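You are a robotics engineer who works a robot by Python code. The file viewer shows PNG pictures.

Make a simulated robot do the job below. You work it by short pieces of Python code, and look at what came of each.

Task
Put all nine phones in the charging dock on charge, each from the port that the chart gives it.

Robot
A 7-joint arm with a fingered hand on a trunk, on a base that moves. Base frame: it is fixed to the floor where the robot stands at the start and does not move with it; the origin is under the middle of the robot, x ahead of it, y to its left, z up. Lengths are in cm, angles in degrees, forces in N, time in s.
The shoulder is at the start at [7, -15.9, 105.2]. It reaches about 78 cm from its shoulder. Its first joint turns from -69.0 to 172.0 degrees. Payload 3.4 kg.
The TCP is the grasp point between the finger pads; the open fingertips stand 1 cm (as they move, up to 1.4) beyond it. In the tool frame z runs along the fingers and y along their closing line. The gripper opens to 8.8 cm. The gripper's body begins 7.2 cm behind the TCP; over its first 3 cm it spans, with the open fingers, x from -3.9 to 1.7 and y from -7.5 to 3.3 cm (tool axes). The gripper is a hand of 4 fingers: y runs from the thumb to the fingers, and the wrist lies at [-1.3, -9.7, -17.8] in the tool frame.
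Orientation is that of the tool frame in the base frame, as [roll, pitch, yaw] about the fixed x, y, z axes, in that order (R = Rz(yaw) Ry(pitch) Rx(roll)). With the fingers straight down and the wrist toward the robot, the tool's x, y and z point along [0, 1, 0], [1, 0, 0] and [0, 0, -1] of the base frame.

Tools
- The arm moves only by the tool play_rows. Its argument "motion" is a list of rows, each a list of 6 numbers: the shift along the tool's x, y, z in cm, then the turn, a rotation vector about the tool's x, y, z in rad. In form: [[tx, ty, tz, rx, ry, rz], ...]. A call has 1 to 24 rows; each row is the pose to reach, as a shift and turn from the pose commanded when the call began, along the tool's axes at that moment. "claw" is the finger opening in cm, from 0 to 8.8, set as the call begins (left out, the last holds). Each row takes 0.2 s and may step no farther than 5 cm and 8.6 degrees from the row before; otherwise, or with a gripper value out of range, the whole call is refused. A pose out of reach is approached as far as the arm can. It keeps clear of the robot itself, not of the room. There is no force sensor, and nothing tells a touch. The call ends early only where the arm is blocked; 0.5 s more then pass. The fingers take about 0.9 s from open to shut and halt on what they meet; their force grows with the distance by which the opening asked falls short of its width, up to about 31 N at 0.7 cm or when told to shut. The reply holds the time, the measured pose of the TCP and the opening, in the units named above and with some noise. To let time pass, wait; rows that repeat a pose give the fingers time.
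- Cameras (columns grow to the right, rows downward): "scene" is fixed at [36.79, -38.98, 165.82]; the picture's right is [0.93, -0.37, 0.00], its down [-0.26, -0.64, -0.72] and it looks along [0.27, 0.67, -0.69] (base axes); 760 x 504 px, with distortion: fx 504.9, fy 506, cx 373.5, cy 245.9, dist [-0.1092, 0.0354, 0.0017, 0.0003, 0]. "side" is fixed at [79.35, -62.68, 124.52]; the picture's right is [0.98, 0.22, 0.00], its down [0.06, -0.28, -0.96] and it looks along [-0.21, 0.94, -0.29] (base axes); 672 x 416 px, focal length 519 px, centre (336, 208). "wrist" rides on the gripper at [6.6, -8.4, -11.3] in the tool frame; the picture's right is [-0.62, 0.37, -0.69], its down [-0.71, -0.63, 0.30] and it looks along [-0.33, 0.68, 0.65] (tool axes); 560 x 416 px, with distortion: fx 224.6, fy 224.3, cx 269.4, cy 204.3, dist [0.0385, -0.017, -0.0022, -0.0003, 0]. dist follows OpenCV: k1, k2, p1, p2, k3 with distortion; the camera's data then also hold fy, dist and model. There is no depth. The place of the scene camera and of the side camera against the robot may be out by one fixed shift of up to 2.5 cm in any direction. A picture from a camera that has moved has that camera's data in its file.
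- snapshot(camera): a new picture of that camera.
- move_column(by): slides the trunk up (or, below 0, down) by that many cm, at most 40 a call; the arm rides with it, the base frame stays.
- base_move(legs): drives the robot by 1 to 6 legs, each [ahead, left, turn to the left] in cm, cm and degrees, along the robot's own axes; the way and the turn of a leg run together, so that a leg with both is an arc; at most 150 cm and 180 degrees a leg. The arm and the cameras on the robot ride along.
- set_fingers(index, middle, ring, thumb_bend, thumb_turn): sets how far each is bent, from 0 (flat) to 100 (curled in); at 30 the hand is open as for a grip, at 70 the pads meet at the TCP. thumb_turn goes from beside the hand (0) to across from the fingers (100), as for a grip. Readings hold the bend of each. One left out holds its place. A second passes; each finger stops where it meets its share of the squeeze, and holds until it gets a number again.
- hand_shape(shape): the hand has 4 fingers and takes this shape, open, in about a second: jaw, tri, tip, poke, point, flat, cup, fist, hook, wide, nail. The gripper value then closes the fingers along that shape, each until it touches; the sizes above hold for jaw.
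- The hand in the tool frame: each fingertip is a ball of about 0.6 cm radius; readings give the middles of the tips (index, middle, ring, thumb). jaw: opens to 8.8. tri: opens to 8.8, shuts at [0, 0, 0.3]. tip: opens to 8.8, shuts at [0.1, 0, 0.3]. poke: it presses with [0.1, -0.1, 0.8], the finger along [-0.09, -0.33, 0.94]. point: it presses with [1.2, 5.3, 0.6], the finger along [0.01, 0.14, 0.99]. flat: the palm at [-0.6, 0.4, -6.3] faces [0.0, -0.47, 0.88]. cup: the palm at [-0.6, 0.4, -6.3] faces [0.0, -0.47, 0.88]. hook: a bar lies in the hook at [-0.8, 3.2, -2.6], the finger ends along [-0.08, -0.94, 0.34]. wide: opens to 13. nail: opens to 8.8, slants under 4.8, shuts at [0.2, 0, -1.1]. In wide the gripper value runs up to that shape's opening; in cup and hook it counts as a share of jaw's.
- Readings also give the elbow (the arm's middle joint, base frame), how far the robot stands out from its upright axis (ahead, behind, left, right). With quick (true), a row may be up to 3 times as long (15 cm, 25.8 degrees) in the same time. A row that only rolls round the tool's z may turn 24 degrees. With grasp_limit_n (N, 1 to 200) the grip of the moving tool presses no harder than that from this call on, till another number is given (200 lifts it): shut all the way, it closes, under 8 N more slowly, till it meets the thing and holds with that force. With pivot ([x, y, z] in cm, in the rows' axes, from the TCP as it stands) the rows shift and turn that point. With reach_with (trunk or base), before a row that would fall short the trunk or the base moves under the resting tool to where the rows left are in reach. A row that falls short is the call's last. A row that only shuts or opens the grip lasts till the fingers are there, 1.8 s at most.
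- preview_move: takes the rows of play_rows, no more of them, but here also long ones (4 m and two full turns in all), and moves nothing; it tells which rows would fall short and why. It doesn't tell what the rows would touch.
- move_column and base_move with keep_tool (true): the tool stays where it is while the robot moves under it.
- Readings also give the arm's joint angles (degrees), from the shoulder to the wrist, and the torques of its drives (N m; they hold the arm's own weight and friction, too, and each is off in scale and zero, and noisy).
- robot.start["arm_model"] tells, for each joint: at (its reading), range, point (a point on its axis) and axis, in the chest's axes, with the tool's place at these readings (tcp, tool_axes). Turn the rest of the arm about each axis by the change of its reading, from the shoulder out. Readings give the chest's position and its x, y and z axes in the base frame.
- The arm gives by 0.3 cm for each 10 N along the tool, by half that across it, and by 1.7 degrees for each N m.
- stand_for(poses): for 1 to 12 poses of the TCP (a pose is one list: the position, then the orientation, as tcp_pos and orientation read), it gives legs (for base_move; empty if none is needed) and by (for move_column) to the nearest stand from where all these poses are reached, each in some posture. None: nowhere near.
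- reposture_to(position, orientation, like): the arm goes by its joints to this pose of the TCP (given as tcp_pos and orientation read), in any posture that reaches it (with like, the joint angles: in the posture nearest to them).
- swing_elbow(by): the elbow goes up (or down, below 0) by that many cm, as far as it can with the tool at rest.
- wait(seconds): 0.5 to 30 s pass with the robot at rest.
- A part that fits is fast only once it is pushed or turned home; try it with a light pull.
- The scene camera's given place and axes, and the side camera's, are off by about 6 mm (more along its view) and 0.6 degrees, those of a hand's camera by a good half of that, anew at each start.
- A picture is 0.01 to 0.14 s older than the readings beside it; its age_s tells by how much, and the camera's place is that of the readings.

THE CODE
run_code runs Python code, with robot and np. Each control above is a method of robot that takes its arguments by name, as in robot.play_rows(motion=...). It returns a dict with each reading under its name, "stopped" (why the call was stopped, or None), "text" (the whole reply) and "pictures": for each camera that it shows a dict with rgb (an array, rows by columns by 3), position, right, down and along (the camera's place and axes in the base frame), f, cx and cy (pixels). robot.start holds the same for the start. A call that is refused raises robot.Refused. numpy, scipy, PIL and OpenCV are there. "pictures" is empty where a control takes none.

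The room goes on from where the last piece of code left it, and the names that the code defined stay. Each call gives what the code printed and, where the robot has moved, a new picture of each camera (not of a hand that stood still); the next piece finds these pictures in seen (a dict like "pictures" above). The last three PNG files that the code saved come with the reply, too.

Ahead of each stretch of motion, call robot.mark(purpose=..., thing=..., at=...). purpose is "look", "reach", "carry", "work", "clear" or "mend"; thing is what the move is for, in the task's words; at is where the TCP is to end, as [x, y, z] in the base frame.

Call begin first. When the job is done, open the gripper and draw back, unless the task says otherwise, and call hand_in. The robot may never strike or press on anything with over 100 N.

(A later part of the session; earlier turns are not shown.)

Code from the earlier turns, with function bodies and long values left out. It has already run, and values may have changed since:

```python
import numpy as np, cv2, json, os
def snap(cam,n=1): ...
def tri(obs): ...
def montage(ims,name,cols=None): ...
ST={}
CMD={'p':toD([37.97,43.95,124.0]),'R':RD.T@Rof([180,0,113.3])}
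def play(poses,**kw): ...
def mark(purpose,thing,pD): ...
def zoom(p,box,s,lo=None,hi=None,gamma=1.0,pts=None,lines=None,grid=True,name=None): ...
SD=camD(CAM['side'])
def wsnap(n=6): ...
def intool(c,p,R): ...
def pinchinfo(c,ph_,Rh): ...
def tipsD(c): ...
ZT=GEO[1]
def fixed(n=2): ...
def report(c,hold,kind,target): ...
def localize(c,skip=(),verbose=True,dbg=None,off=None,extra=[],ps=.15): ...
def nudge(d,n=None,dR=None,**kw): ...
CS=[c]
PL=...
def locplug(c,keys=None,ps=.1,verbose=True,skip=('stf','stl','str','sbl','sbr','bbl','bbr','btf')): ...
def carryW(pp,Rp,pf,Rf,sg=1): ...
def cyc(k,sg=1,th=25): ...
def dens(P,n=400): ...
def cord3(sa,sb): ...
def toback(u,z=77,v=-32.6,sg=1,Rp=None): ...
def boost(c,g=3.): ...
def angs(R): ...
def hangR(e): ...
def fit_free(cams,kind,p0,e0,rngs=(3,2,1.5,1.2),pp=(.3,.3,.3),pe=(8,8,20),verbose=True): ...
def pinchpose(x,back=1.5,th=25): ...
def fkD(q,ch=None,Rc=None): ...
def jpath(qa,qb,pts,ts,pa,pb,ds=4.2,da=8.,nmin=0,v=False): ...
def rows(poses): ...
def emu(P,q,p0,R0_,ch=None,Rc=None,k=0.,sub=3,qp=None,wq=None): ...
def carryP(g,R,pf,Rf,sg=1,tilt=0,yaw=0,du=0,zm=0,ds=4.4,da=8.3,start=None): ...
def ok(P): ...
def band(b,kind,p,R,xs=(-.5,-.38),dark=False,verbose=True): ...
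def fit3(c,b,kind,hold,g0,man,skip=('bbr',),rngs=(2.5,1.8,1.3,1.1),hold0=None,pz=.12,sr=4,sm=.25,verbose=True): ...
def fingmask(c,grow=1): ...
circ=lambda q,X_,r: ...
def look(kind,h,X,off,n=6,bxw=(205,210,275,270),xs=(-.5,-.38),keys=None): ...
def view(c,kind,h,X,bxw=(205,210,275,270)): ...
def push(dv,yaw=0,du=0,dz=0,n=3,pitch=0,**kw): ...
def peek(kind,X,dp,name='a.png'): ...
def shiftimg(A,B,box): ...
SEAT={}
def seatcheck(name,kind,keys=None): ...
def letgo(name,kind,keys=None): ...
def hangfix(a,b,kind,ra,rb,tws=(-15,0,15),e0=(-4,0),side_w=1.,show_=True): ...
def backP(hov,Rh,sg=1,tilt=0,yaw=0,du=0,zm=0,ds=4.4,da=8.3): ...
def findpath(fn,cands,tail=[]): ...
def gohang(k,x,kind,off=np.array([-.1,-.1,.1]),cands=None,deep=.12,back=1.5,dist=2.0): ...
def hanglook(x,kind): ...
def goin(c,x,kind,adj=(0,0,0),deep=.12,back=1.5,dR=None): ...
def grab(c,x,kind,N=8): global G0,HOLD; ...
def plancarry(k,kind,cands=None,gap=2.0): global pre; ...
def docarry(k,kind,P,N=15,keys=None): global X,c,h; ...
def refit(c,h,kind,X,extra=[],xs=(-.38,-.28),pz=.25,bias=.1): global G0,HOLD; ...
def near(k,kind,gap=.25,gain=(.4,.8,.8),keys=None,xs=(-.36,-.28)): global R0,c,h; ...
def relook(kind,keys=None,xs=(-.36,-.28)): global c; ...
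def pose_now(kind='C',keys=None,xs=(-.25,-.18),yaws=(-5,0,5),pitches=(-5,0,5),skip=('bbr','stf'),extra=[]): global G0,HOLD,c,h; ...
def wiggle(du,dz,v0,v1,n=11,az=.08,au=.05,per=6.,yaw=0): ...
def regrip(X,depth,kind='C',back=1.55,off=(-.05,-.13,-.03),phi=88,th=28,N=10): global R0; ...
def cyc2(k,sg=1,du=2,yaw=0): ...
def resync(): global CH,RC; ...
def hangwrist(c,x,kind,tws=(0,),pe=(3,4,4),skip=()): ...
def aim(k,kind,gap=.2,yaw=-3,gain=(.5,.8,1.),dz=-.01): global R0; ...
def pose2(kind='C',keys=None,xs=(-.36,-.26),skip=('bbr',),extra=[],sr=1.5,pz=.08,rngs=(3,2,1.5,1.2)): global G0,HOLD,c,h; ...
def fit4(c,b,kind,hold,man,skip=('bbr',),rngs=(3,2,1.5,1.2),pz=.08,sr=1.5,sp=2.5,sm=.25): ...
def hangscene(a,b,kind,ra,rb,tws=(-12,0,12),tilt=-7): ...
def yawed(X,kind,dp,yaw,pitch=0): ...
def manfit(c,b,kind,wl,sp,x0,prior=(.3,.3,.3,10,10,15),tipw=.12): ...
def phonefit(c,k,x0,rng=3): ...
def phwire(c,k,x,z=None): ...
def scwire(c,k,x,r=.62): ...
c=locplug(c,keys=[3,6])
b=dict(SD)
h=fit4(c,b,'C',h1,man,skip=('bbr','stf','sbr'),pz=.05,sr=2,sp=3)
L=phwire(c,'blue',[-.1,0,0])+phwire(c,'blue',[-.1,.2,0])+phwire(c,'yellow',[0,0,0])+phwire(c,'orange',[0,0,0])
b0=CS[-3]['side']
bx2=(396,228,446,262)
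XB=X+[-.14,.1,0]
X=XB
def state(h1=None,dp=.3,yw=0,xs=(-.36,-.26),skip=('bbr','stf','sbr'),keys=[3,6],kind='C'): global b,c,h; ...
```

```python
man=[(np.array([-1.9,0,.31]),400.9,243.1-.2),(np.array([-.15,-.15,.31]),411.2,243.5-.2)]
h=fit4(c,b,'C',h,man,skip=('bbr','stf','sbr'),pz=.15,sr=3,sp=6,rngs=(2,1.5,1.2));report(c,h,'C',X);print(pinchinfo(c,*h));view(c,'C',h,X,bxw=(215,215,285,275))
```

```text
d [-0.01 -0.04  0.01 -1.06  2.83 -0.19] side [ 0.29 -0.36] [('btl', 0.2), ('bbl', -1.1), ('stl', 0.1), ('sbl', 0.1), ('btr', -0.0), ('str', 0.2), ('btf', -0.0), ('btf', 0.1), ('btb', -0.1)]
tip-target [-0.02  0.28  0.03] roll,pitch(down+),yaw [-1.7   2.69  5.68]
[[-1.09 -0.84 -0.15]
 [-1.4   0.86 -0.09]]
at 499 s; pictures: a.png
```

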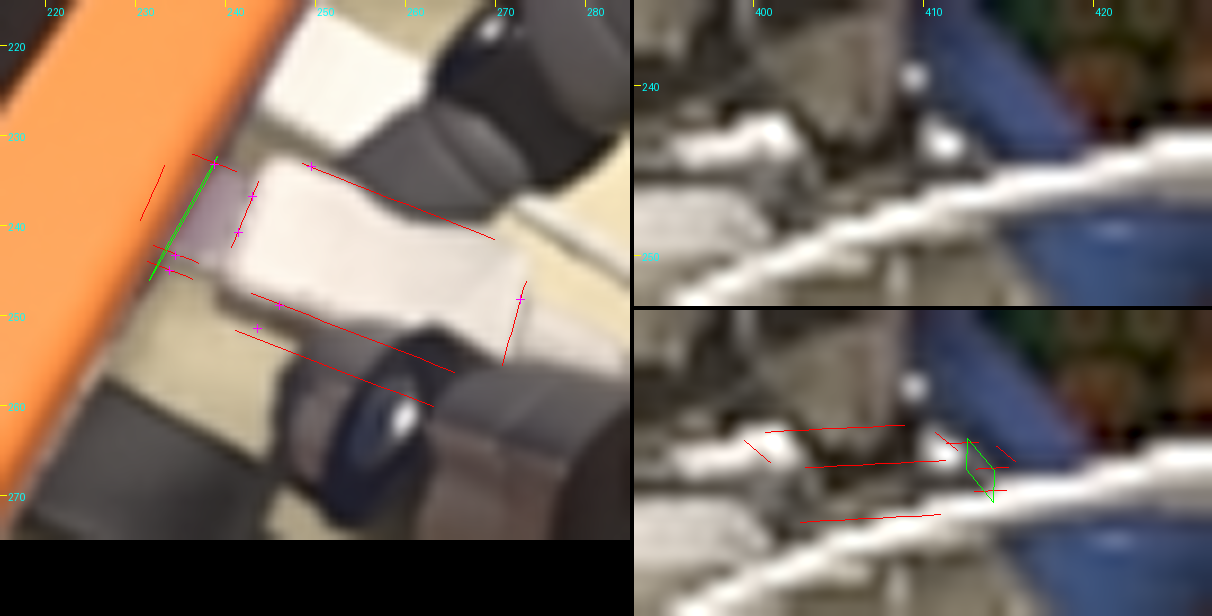

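```python
push(.4,yaw=-5,du=-.12,dz=-.16,n=4,claw=0,grasp_limit_n=20);c_=peek('C',X,.66)
```

```text
F [-1.39 13.48 -0.56] adv [-0.52  0.74 -0.05] open 0.8 tips [-0.04, 1.11, 0.29] [-0.01, -0.61, 0.11]
at 500 s; pictures: scene, wrist, side, a.png
```

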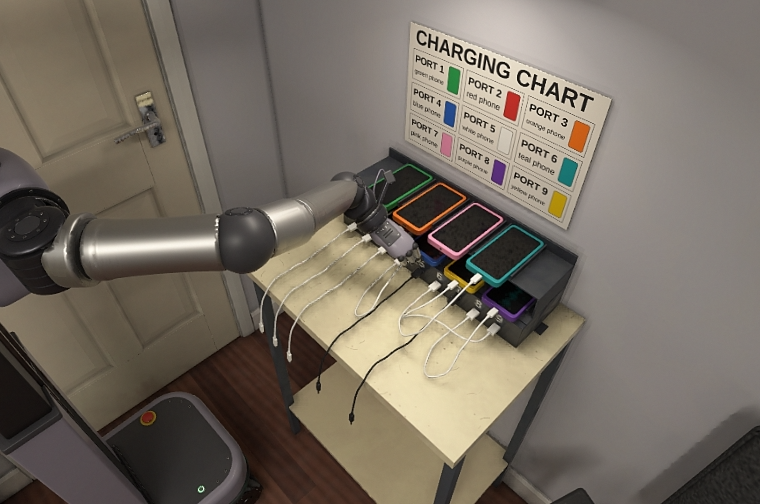

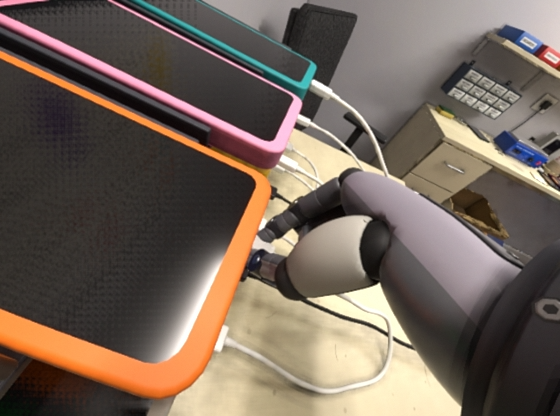

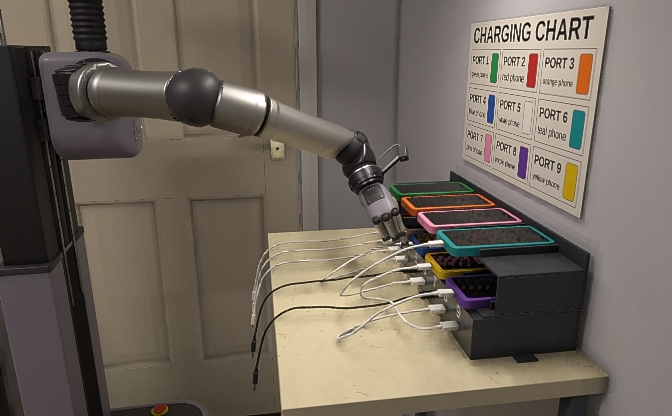

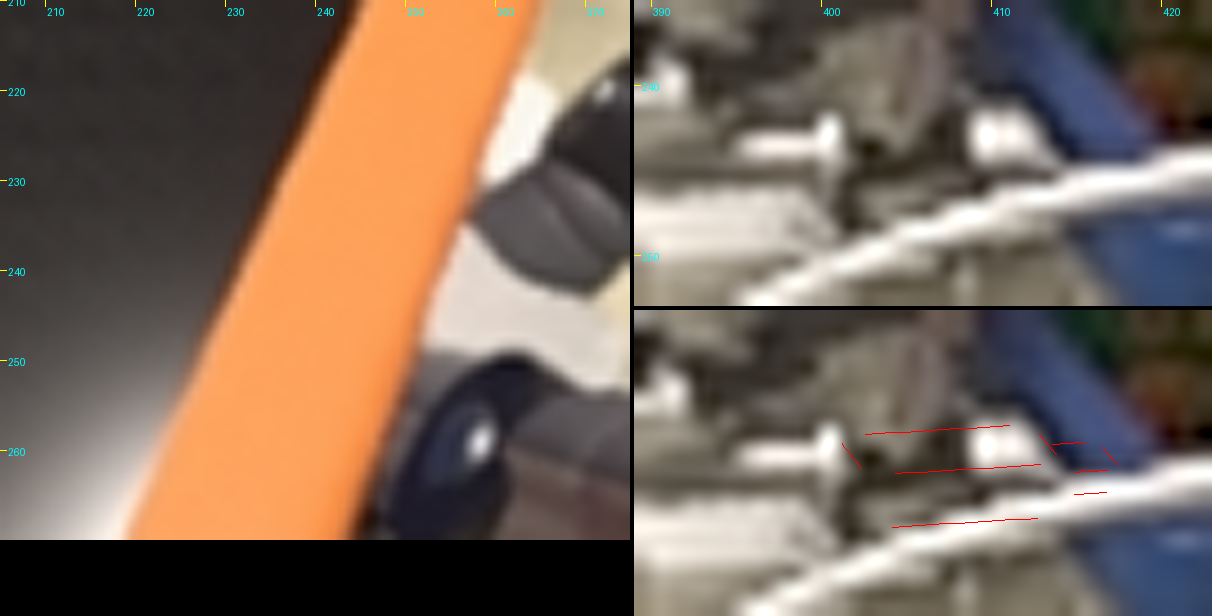

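```python
push(.4,yaw=0,du=.04,dz=0,n=3,claw=0,grasp_limit_n=22);c_=peek('C',X,.66)
```

```text
F [-1.89 16.68  0.36] adv [-0.54  0.86  0.17] open 0.74 tips [-0.04, 1.11, 0.29] [-0.01, -0.61, 0.11]
at 501 s; pictures: scene, wrist, side, a.png
```

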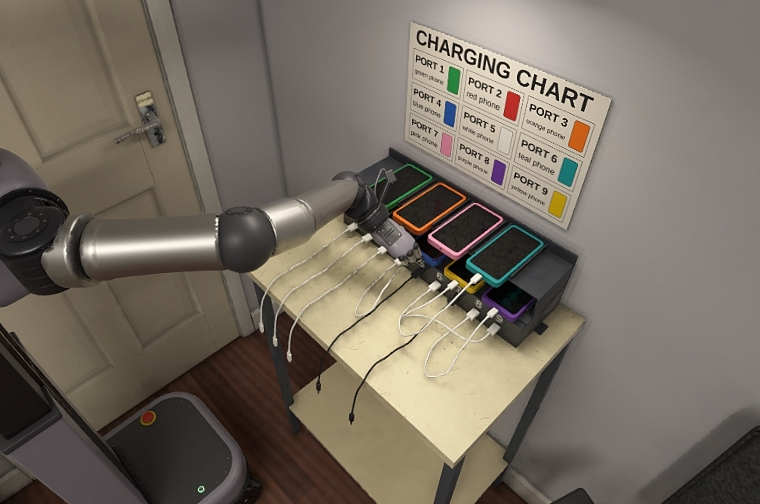

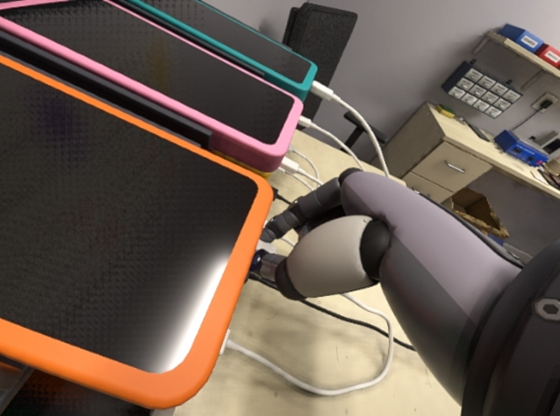

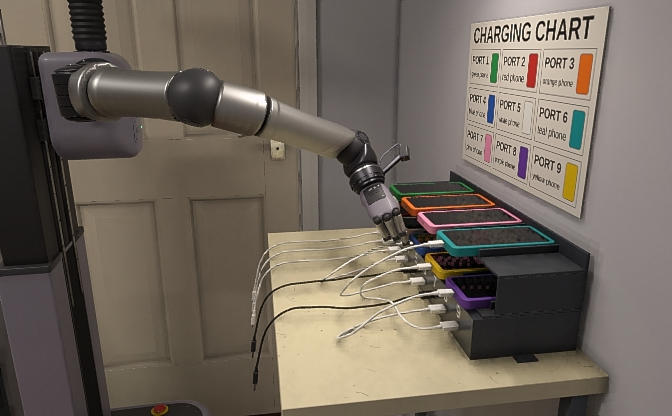

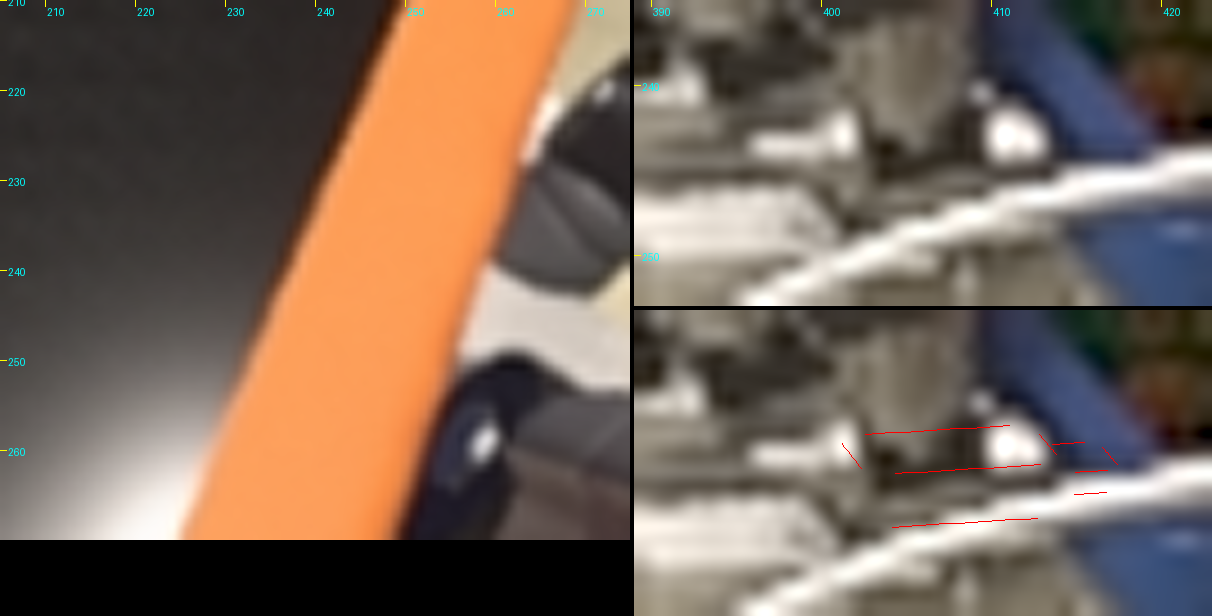

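```python
push(.15,yaw=1,du=.22,dz=-.1,n=3);c_=peek('C',X,.66)
```

```text
F [-1.34 16.27 -0.68] adv [-0.32  1.23  0.03] open 0.74 tips [-0.04, 1.11, 0.29] [-0.09, -0.64, 0.11]
at 502 s; pictures: scene, wrist, side, a.png
```

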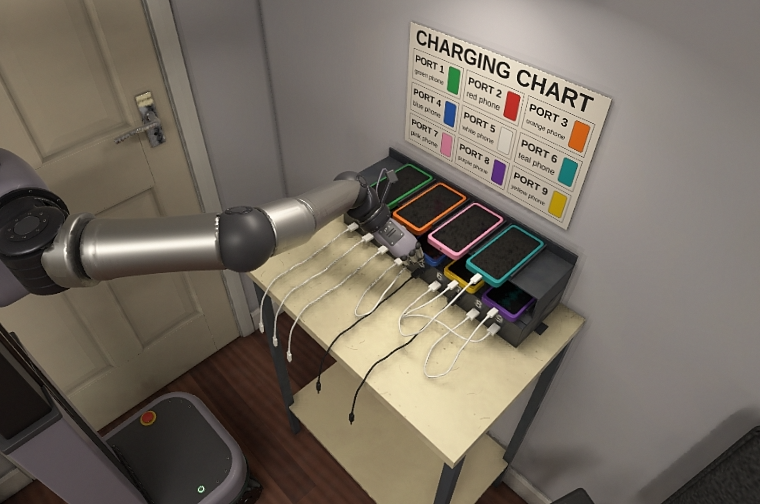

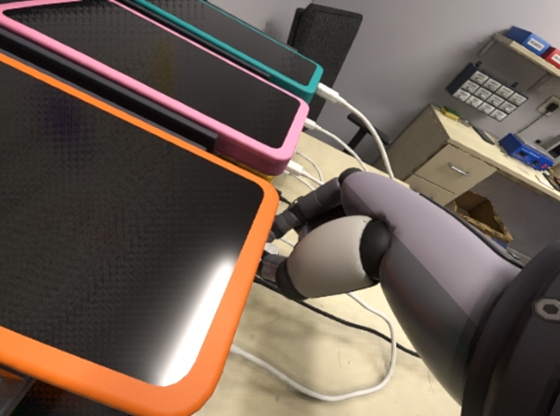

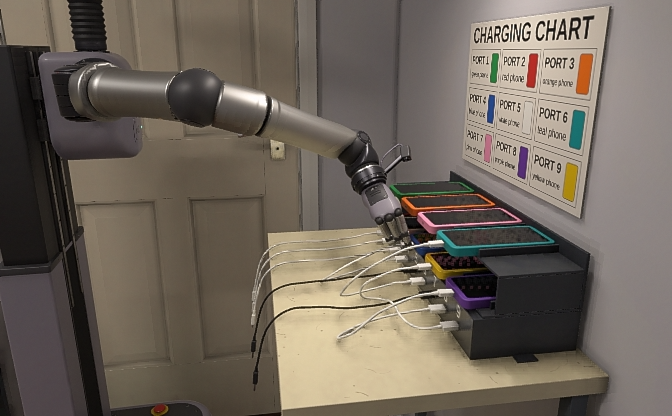

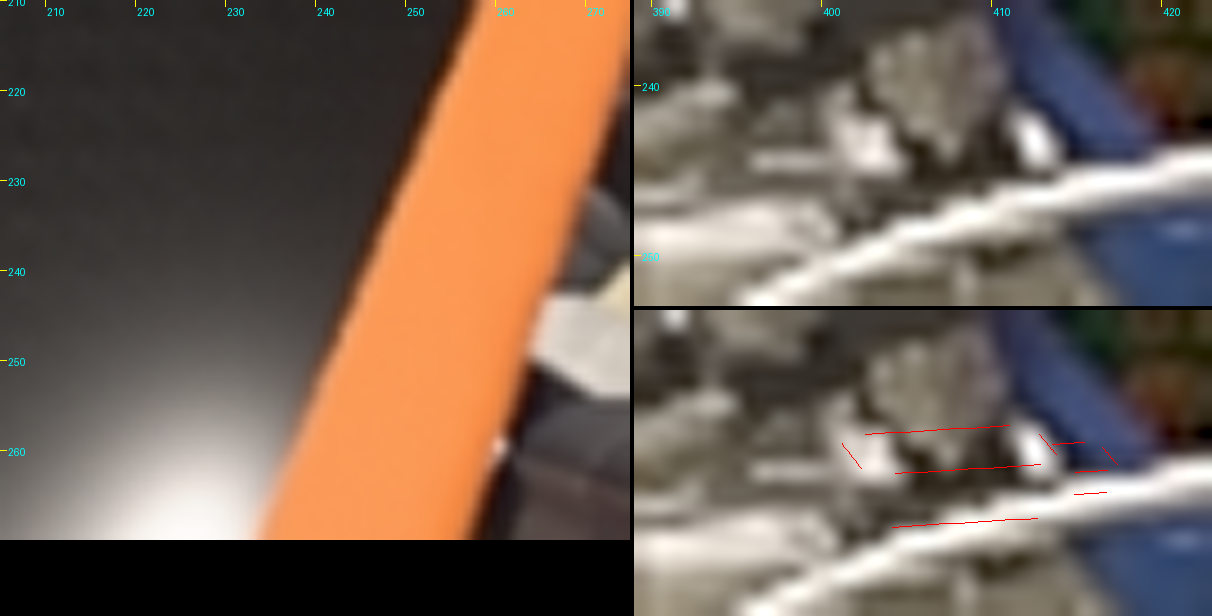

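```python
mark('work','light pull on the plug in the blue phone',CMD['p']+[.3,-1.1,0])
push(-1.15,yaw=3,du=.33,n=4,claw=0,grasp_limit_n=13);c_=peek('C',X,.66)
```

```text
F [-1.38  0.26 -1.06] adv [-0.17  0.86 -0.08] open 0.94 tips [0.07, 0.99, 0.27] [0.35, -0.79, 0.23]
at 504 s; pictures: scene, wrist, side, a.png
```

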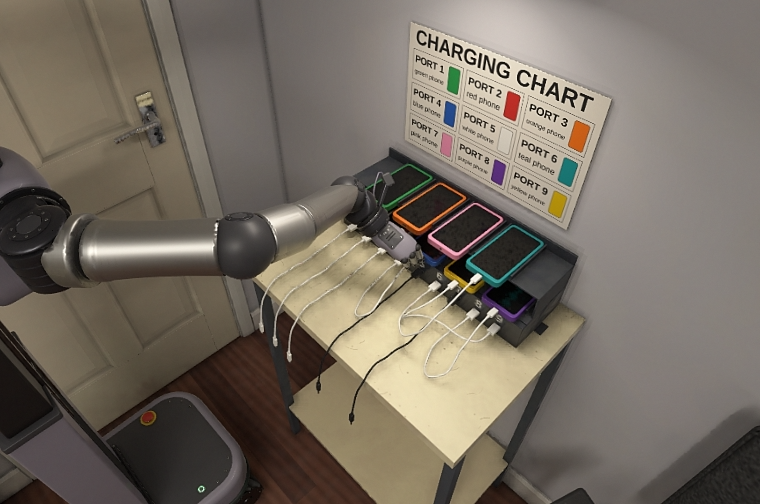

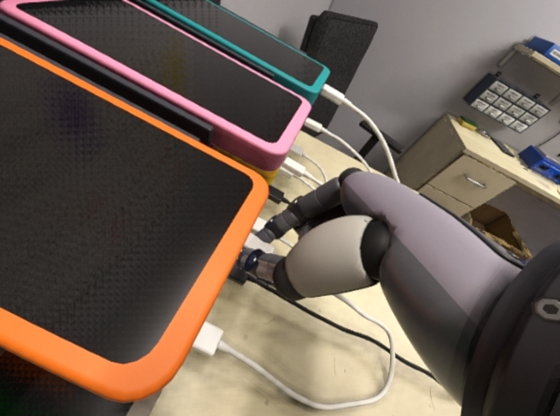

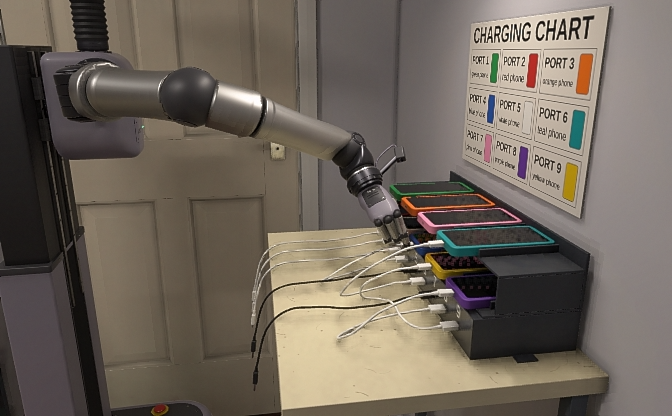

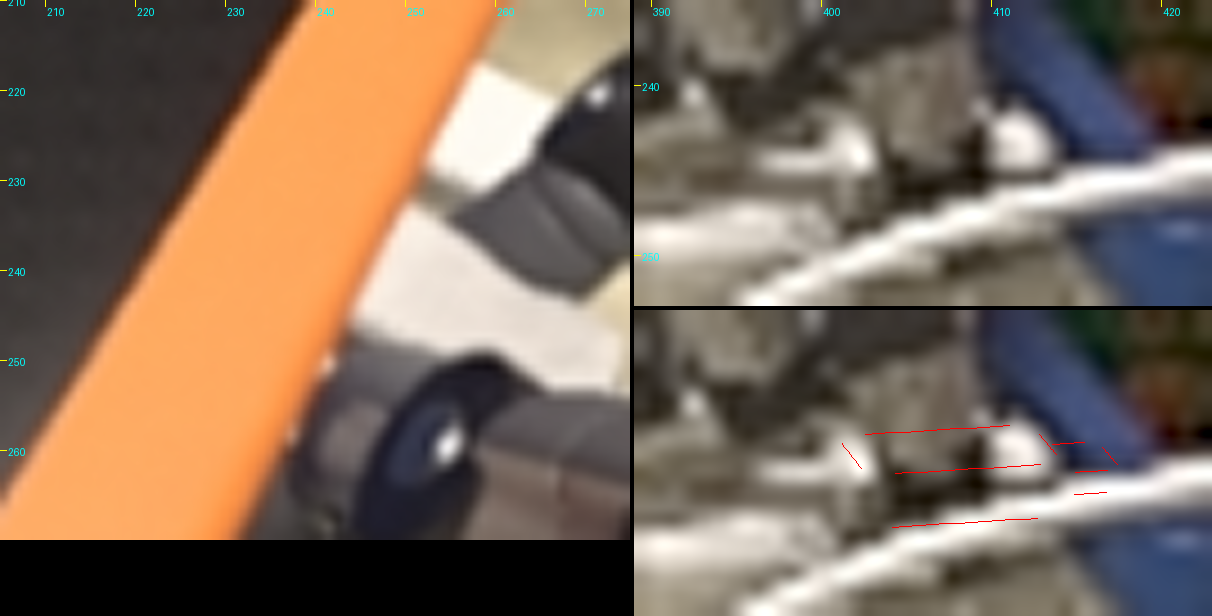

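```python
push(-.27,du=.12,n=2);c_=peek('C',X,.66)
```

```text
F [ 0.39 -1.08 -0.71] adv [0.01 0.48 0.  ] open 0.83 tips [0.22, 0.89, 0.36] [0.16, -0.89, 0.26]
at 505 s; pictures: scene, wrist, side, a.png
```

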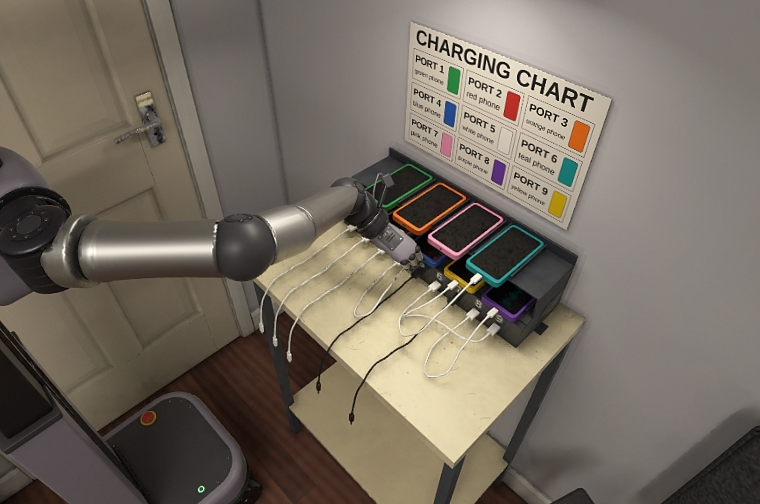

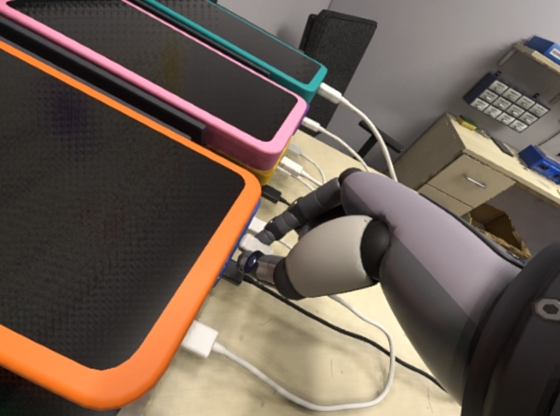

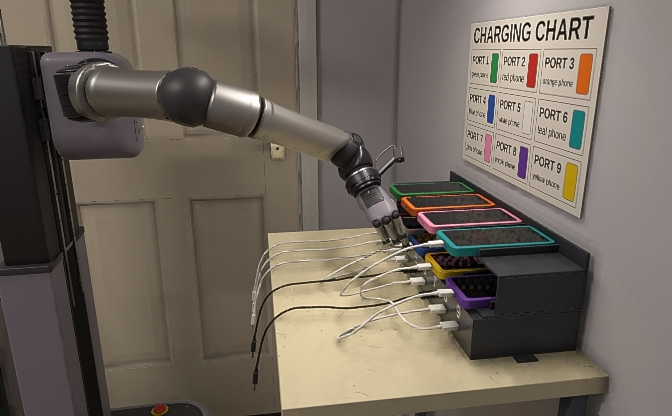

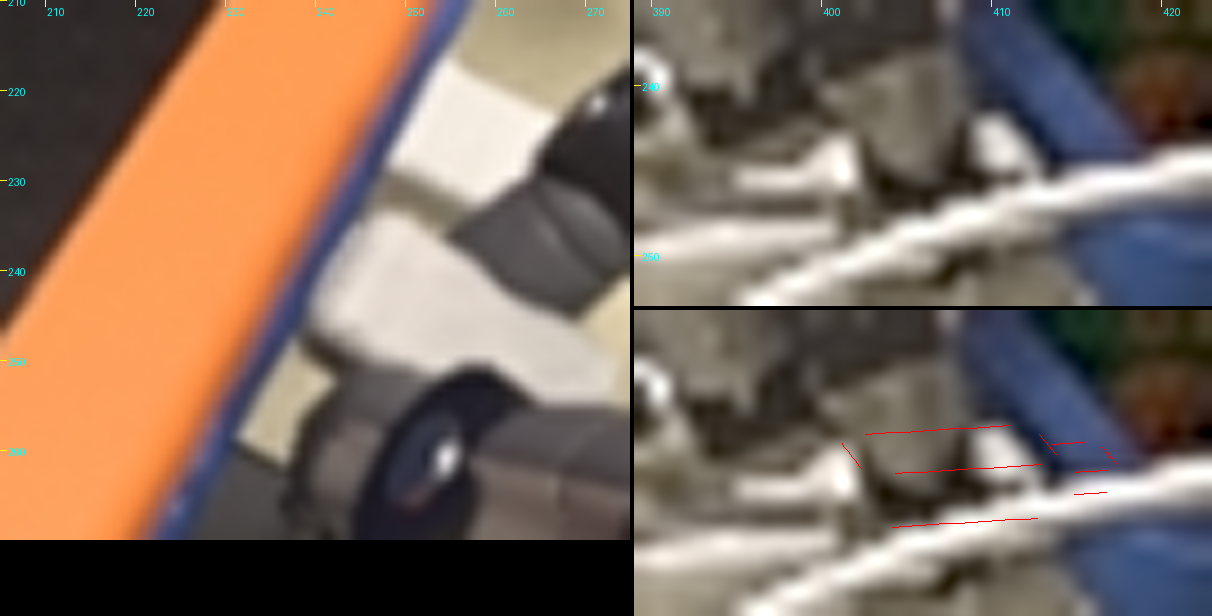

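```python
mark('work','USB-C plug into the blue phone',CMD['p']+[-.3,.85,0])
push(.85,du=-.3,dz=.06,yaw=-2,n=3);c_=peek('C',X,.66)
```

```text
F [-0.09  6.62 -0.38] adv [-0.27  0.9  -0.01] open 1.07 tips [0.07, 0.86, 0.23] [0.06, -0.88, 0.22]
at 506 s; pictures: scene, wrist, side, a.png
```

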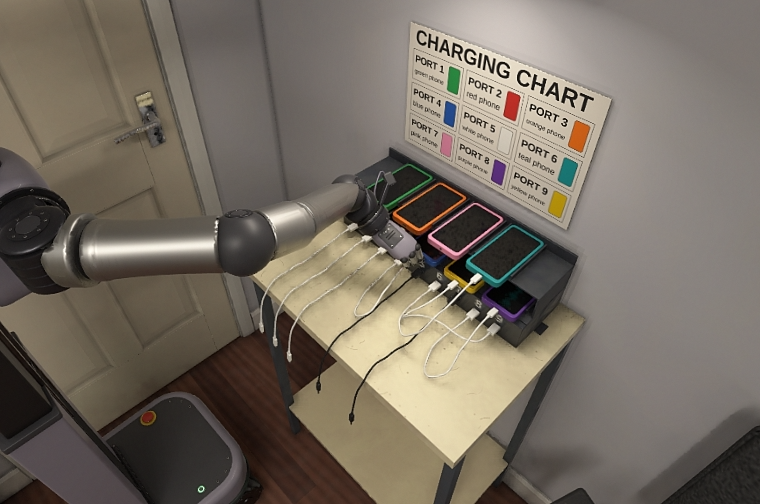

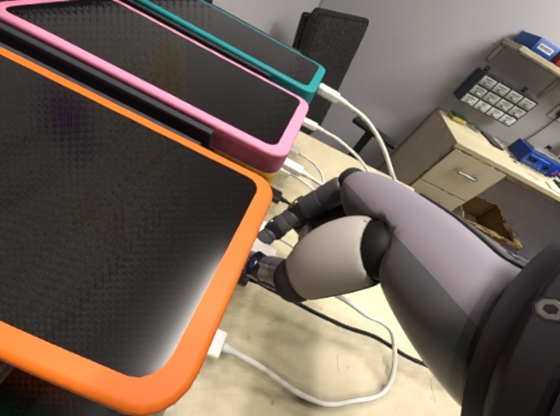

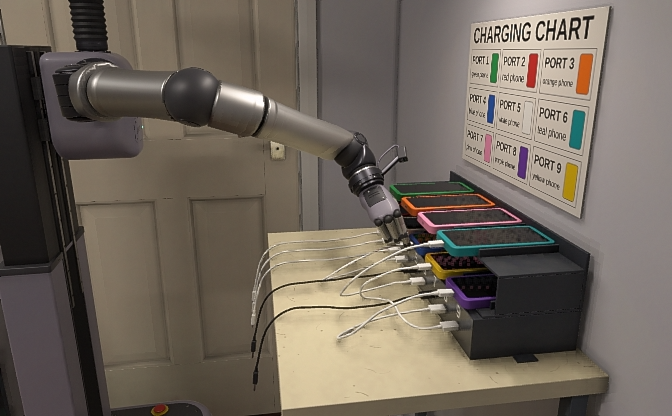

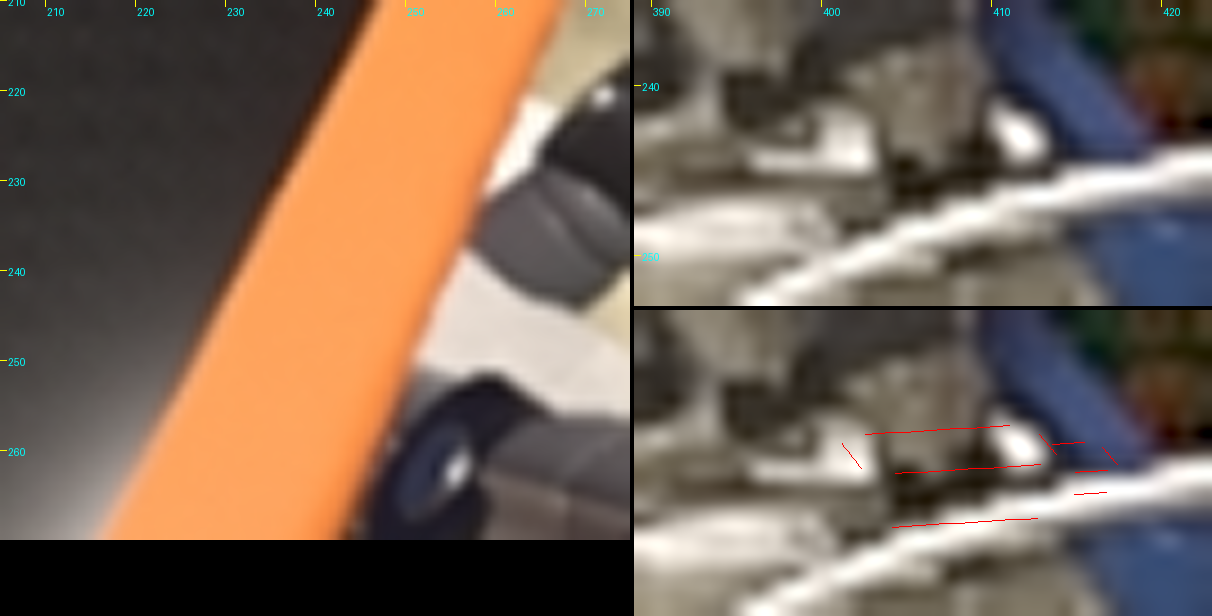

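```python
nudge([.12,-.25,0]);c=letgo('blue','C',keys=[3,4,6])
```

```text
t 508.4 tcpD [-0.43 -4.36 94.74] ori [179.8, -27.0, 16.1] open 2.17 stopped None 
 q [100.3, 56.5, 61.4, 86.3, 51.4, 78.7, -33.5] tau [12.94, -0.94, 4.95, -1.27, -0.38, 0.21, -0.21] 
 tips [[0.09, 1.61, 0.3], [-0.72, -0.33, -4.05], [-2.06, -0.57, -4.66], [-0.01, -1.6, 0.16]] bend [61.0, 93.0, 95.0, 60.0, 100.0] elbow [ -0.41 -38.09 119.69] chest [-0.81, 33.84, 117.68]
loc +- [0.01 0.02 0.02] pts 1/3 edges 61/61 | tcp [-0.46 -4.56 94.72] off [-0.09  0.01 -0.36] [-0.21 -0.33 -0.15]
with plugs 20 shift [-0.   -0.01  0.01] +- [0.01 0.01 0.01] off [-0.1   0.02 -0.36]
depth,du,dz,roll,pitch,yaw [ 0.66 -0.09 -0.01 -1.9  -4.6  -0.3 ] +- [0.02 0.03 0.03 1.85 4.9  2.39] rms 0.28 10
at 508 s; pictures: scene, wrist, side, b.png, a.png
```

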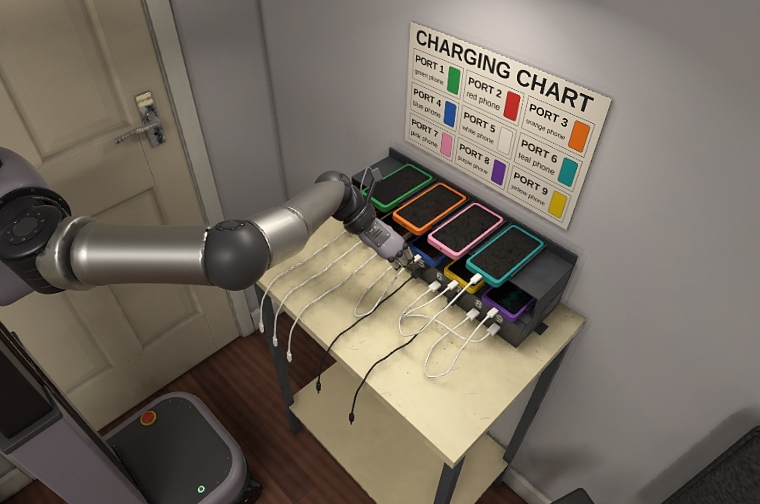

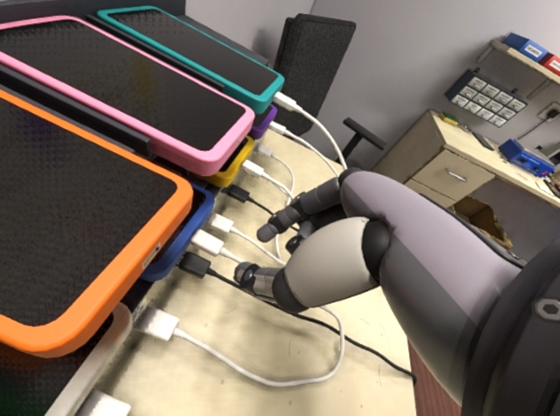

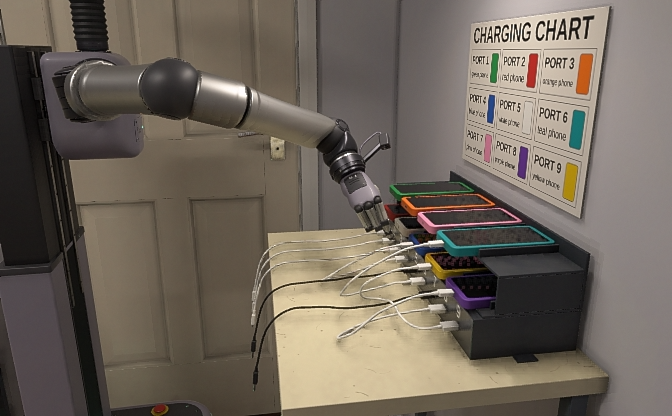

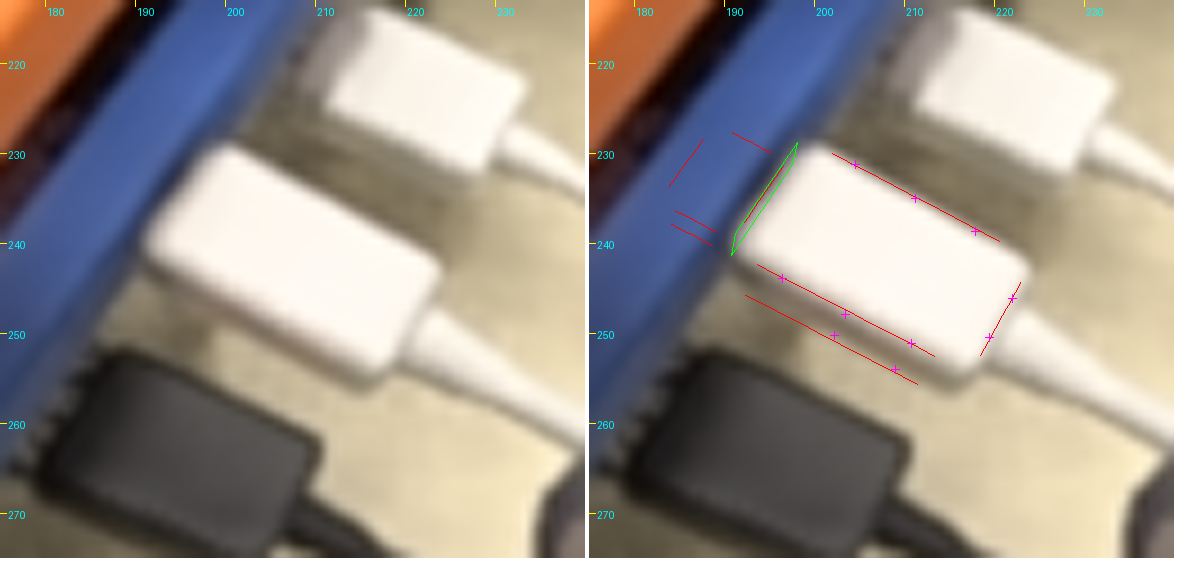

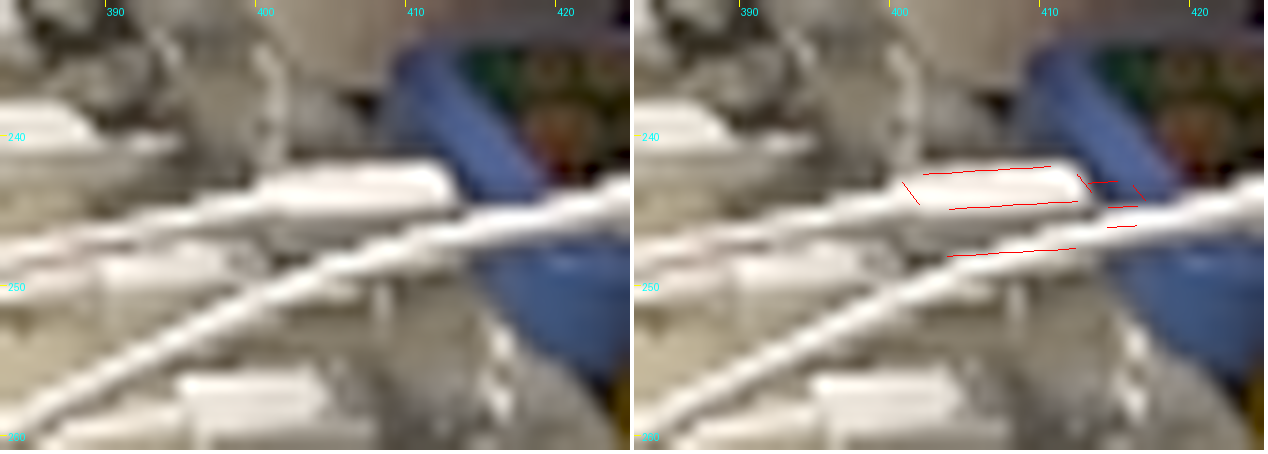

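```python
PL['blue']=SEAT['blue']
try: xb=phonefit(c,'blue',[-.1,0,0])
except Exception as e: print(e)
L=scwire(c,'blue',[-.1,0,0])+phwire(c,'blue',[-.1,0,0],z=(.68,-.6))
montage([zoom(c,(180,220,210,252),20,gamma=.6),zoom(c,(130,175,230,290),6,gamma=.6,lines=L)],'a.png')
```

```text
blue shift u,v,yaw [-0.04  0.01 -0.5 ] +- [0.03 0.01 0.33] 7 [[-1.8, 0.7], [-0.9, 0.7], [0.0, 0.7], [0.9, 0.7], [1.8, 0.7], [2.5, 0.7], [3.4, 1.6]]
at 508 s; pictures: a.png
```

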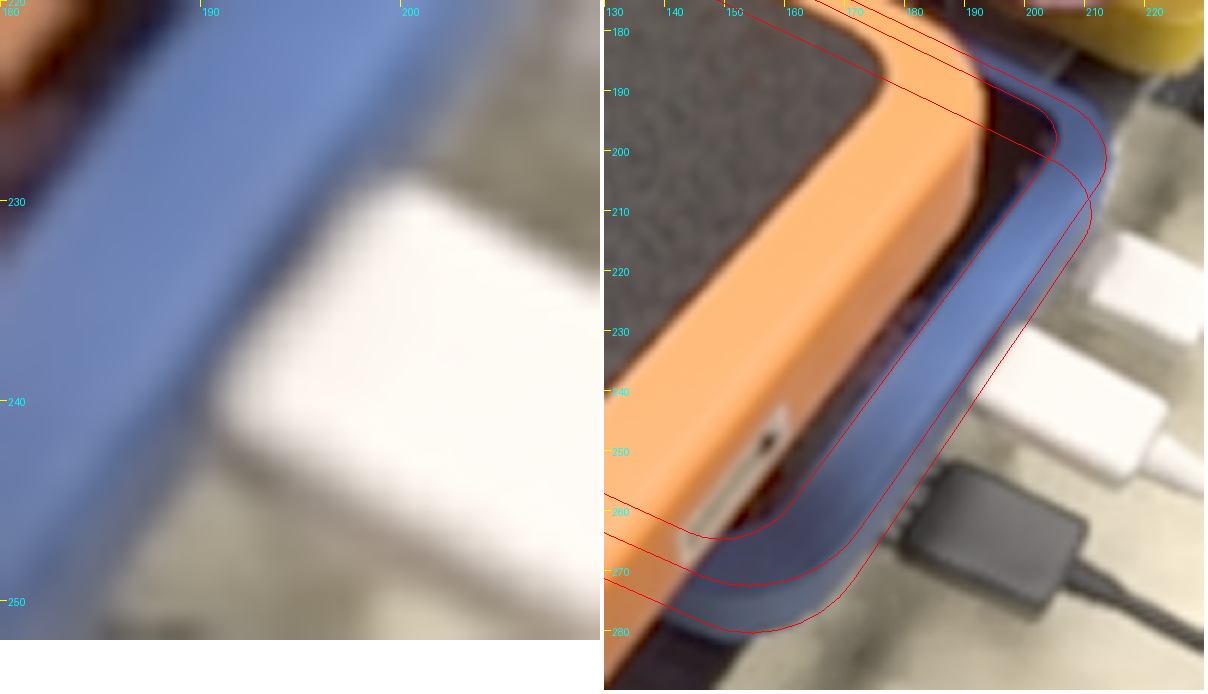

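```python
a,b=fixed(14)
montage([zoom(a,(340,402,364,432),22,gamma=.6),zoom(b,(244,364,268,394),22,gamma=.7)],'a.png')
zoom(a,(340,250,520,390),7,name='b.png')
```

```text
at 508 s; pictures: a.png, b.png
```

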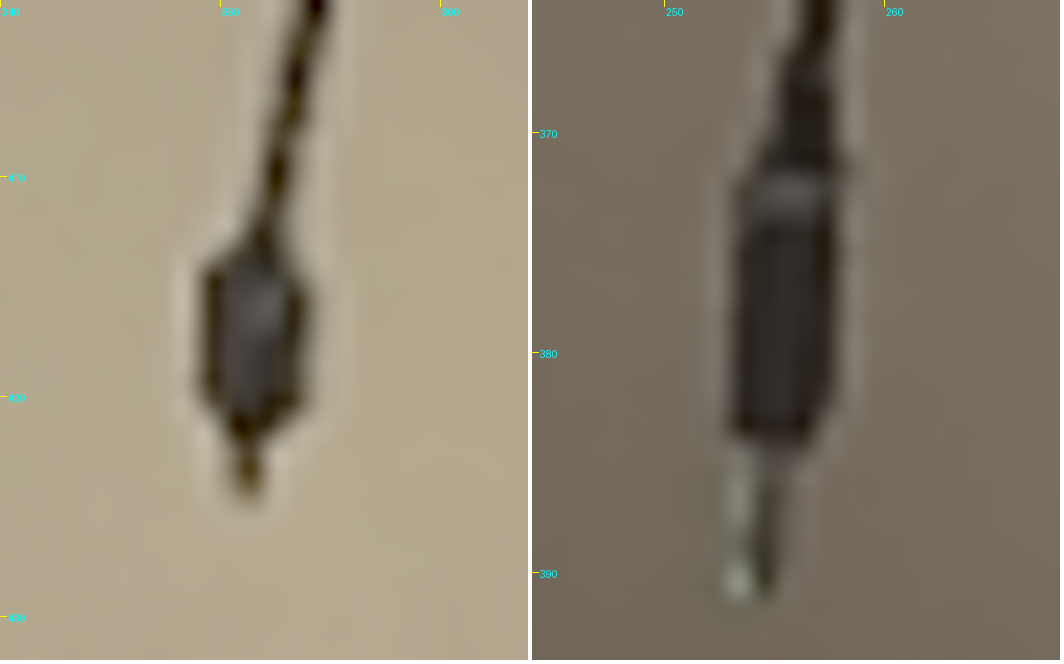

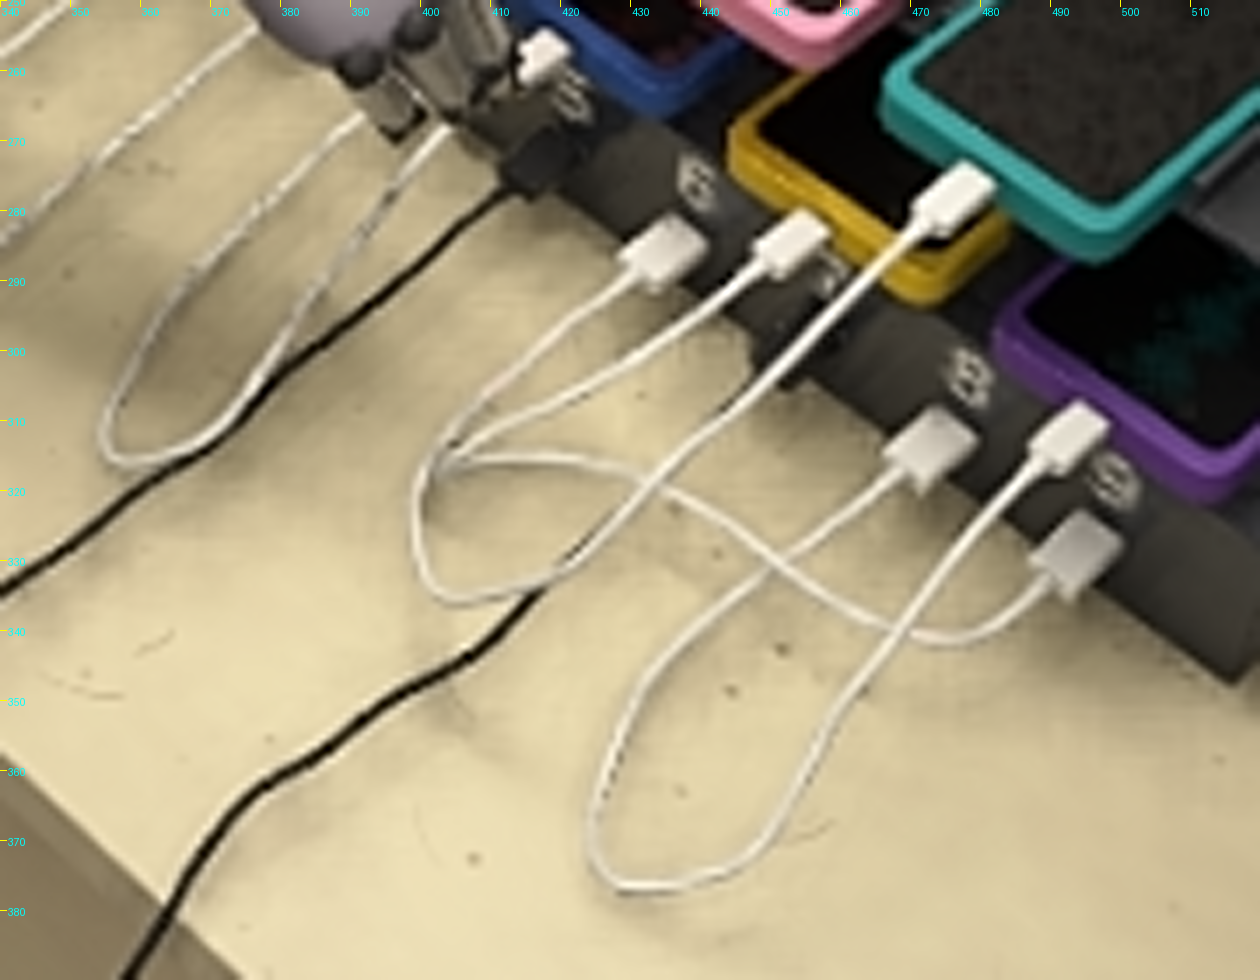

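```python
X7=hangfix(a,b,'R',(351.8,415.3),(255.7,372.7),tws=(-15,0,15),e0=(-6,0));print(X7)
print(tri([(a,(351.3,425)),(b,(253.9,391.2))]))
```

```text
rear [  9.62 -28.22  75.78] [array([-0.,  0.]), array([ 0., -0.])]
hang [  9.43 -28.38  73.68  -8.19   1.55 -12.57] +- [0.08 0.03 0.1  1.71 2.86 6.43] score 7.9 of [9, 4]
hang [  9.44 -28.39  73.7   -7.54   1.53  -8.8 ] +- [0.09 0.04 0.11 1.75 3.02 7.44] score 6.1 of [7, 4]
hang [  9.48 -28.43  73.75  -6.29   1.53  -2.26] +- [0.1  0.   0.11 1.02 3.1  3.55] score 8.1 of [9, 4]
[  9.48 -28.43  73.75  -6.29   1.53  -2.26]
(array([  9.79, -28.65,  72.52]), [array([-0.1,  0.1]), array([ 0.1, -0.1])])
at 508 s; pictures: a.png
```

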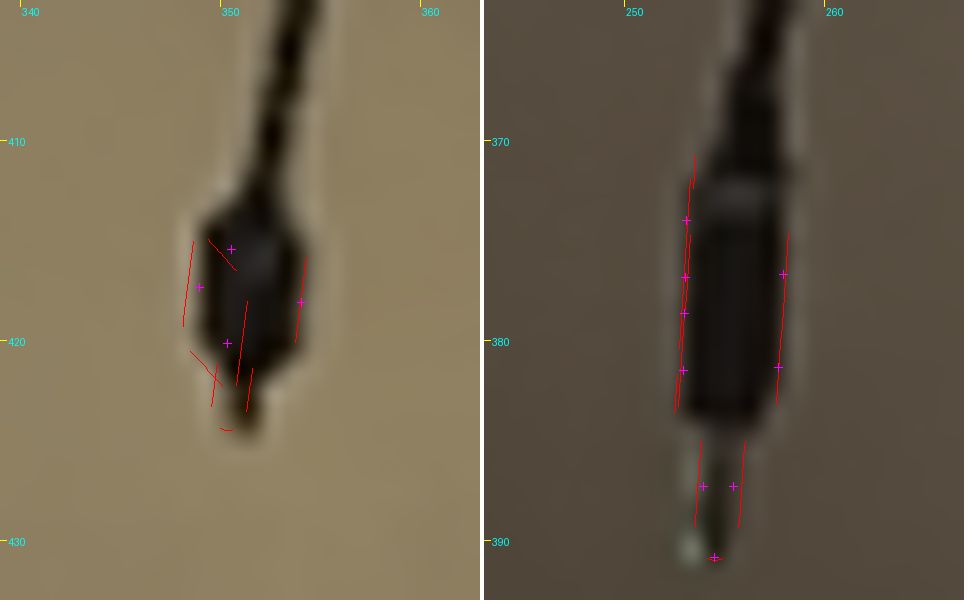

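```python
X7=np.array([9.66,-28.47,73.7,-7.,0,0])
c=gohang(7,X7,'R',off=np.array([.0,.1,-.2]),deep=0,dist=2.2,cands=[(1,5,18,1),(1,0,0,1),(1,0,20,0),(1,10,20,2),(1,0,-15,0)])
```

```text
(1, 5, 18, 1) 22 OK
t 513.8 tcpD [  9.68 -30.57  75.63] ori [179.6, 58.1, -158.9] open 2.3 stopped None 
 q [149.5, 127.4, 16.6, 57.2, 142.4, 71.0, -6.5] tau [1.59, -9.73, 3.6, 0.69, 0.38, 0.25, -0.12] 
 tips [[0.09, 1.61, 0.3], [-0.72, -0.33, -4.05], [-2.06, -0.57, -4.66], [0.0, -1.69, 0.19]] bend [60.0, 93.0, 95.0, 59.0, 100.0] elbow [  0.86 -61.67 102.65] chest [-1.02, 33.57, 117.99]
tips [[  8.01 -30.43  75.33]
 [ 11.31 -30.48  75.47]] cmd off [ 0.06  0.14 -0.32]
at 514 s; pictures: scene, wrist, side, a.png
```

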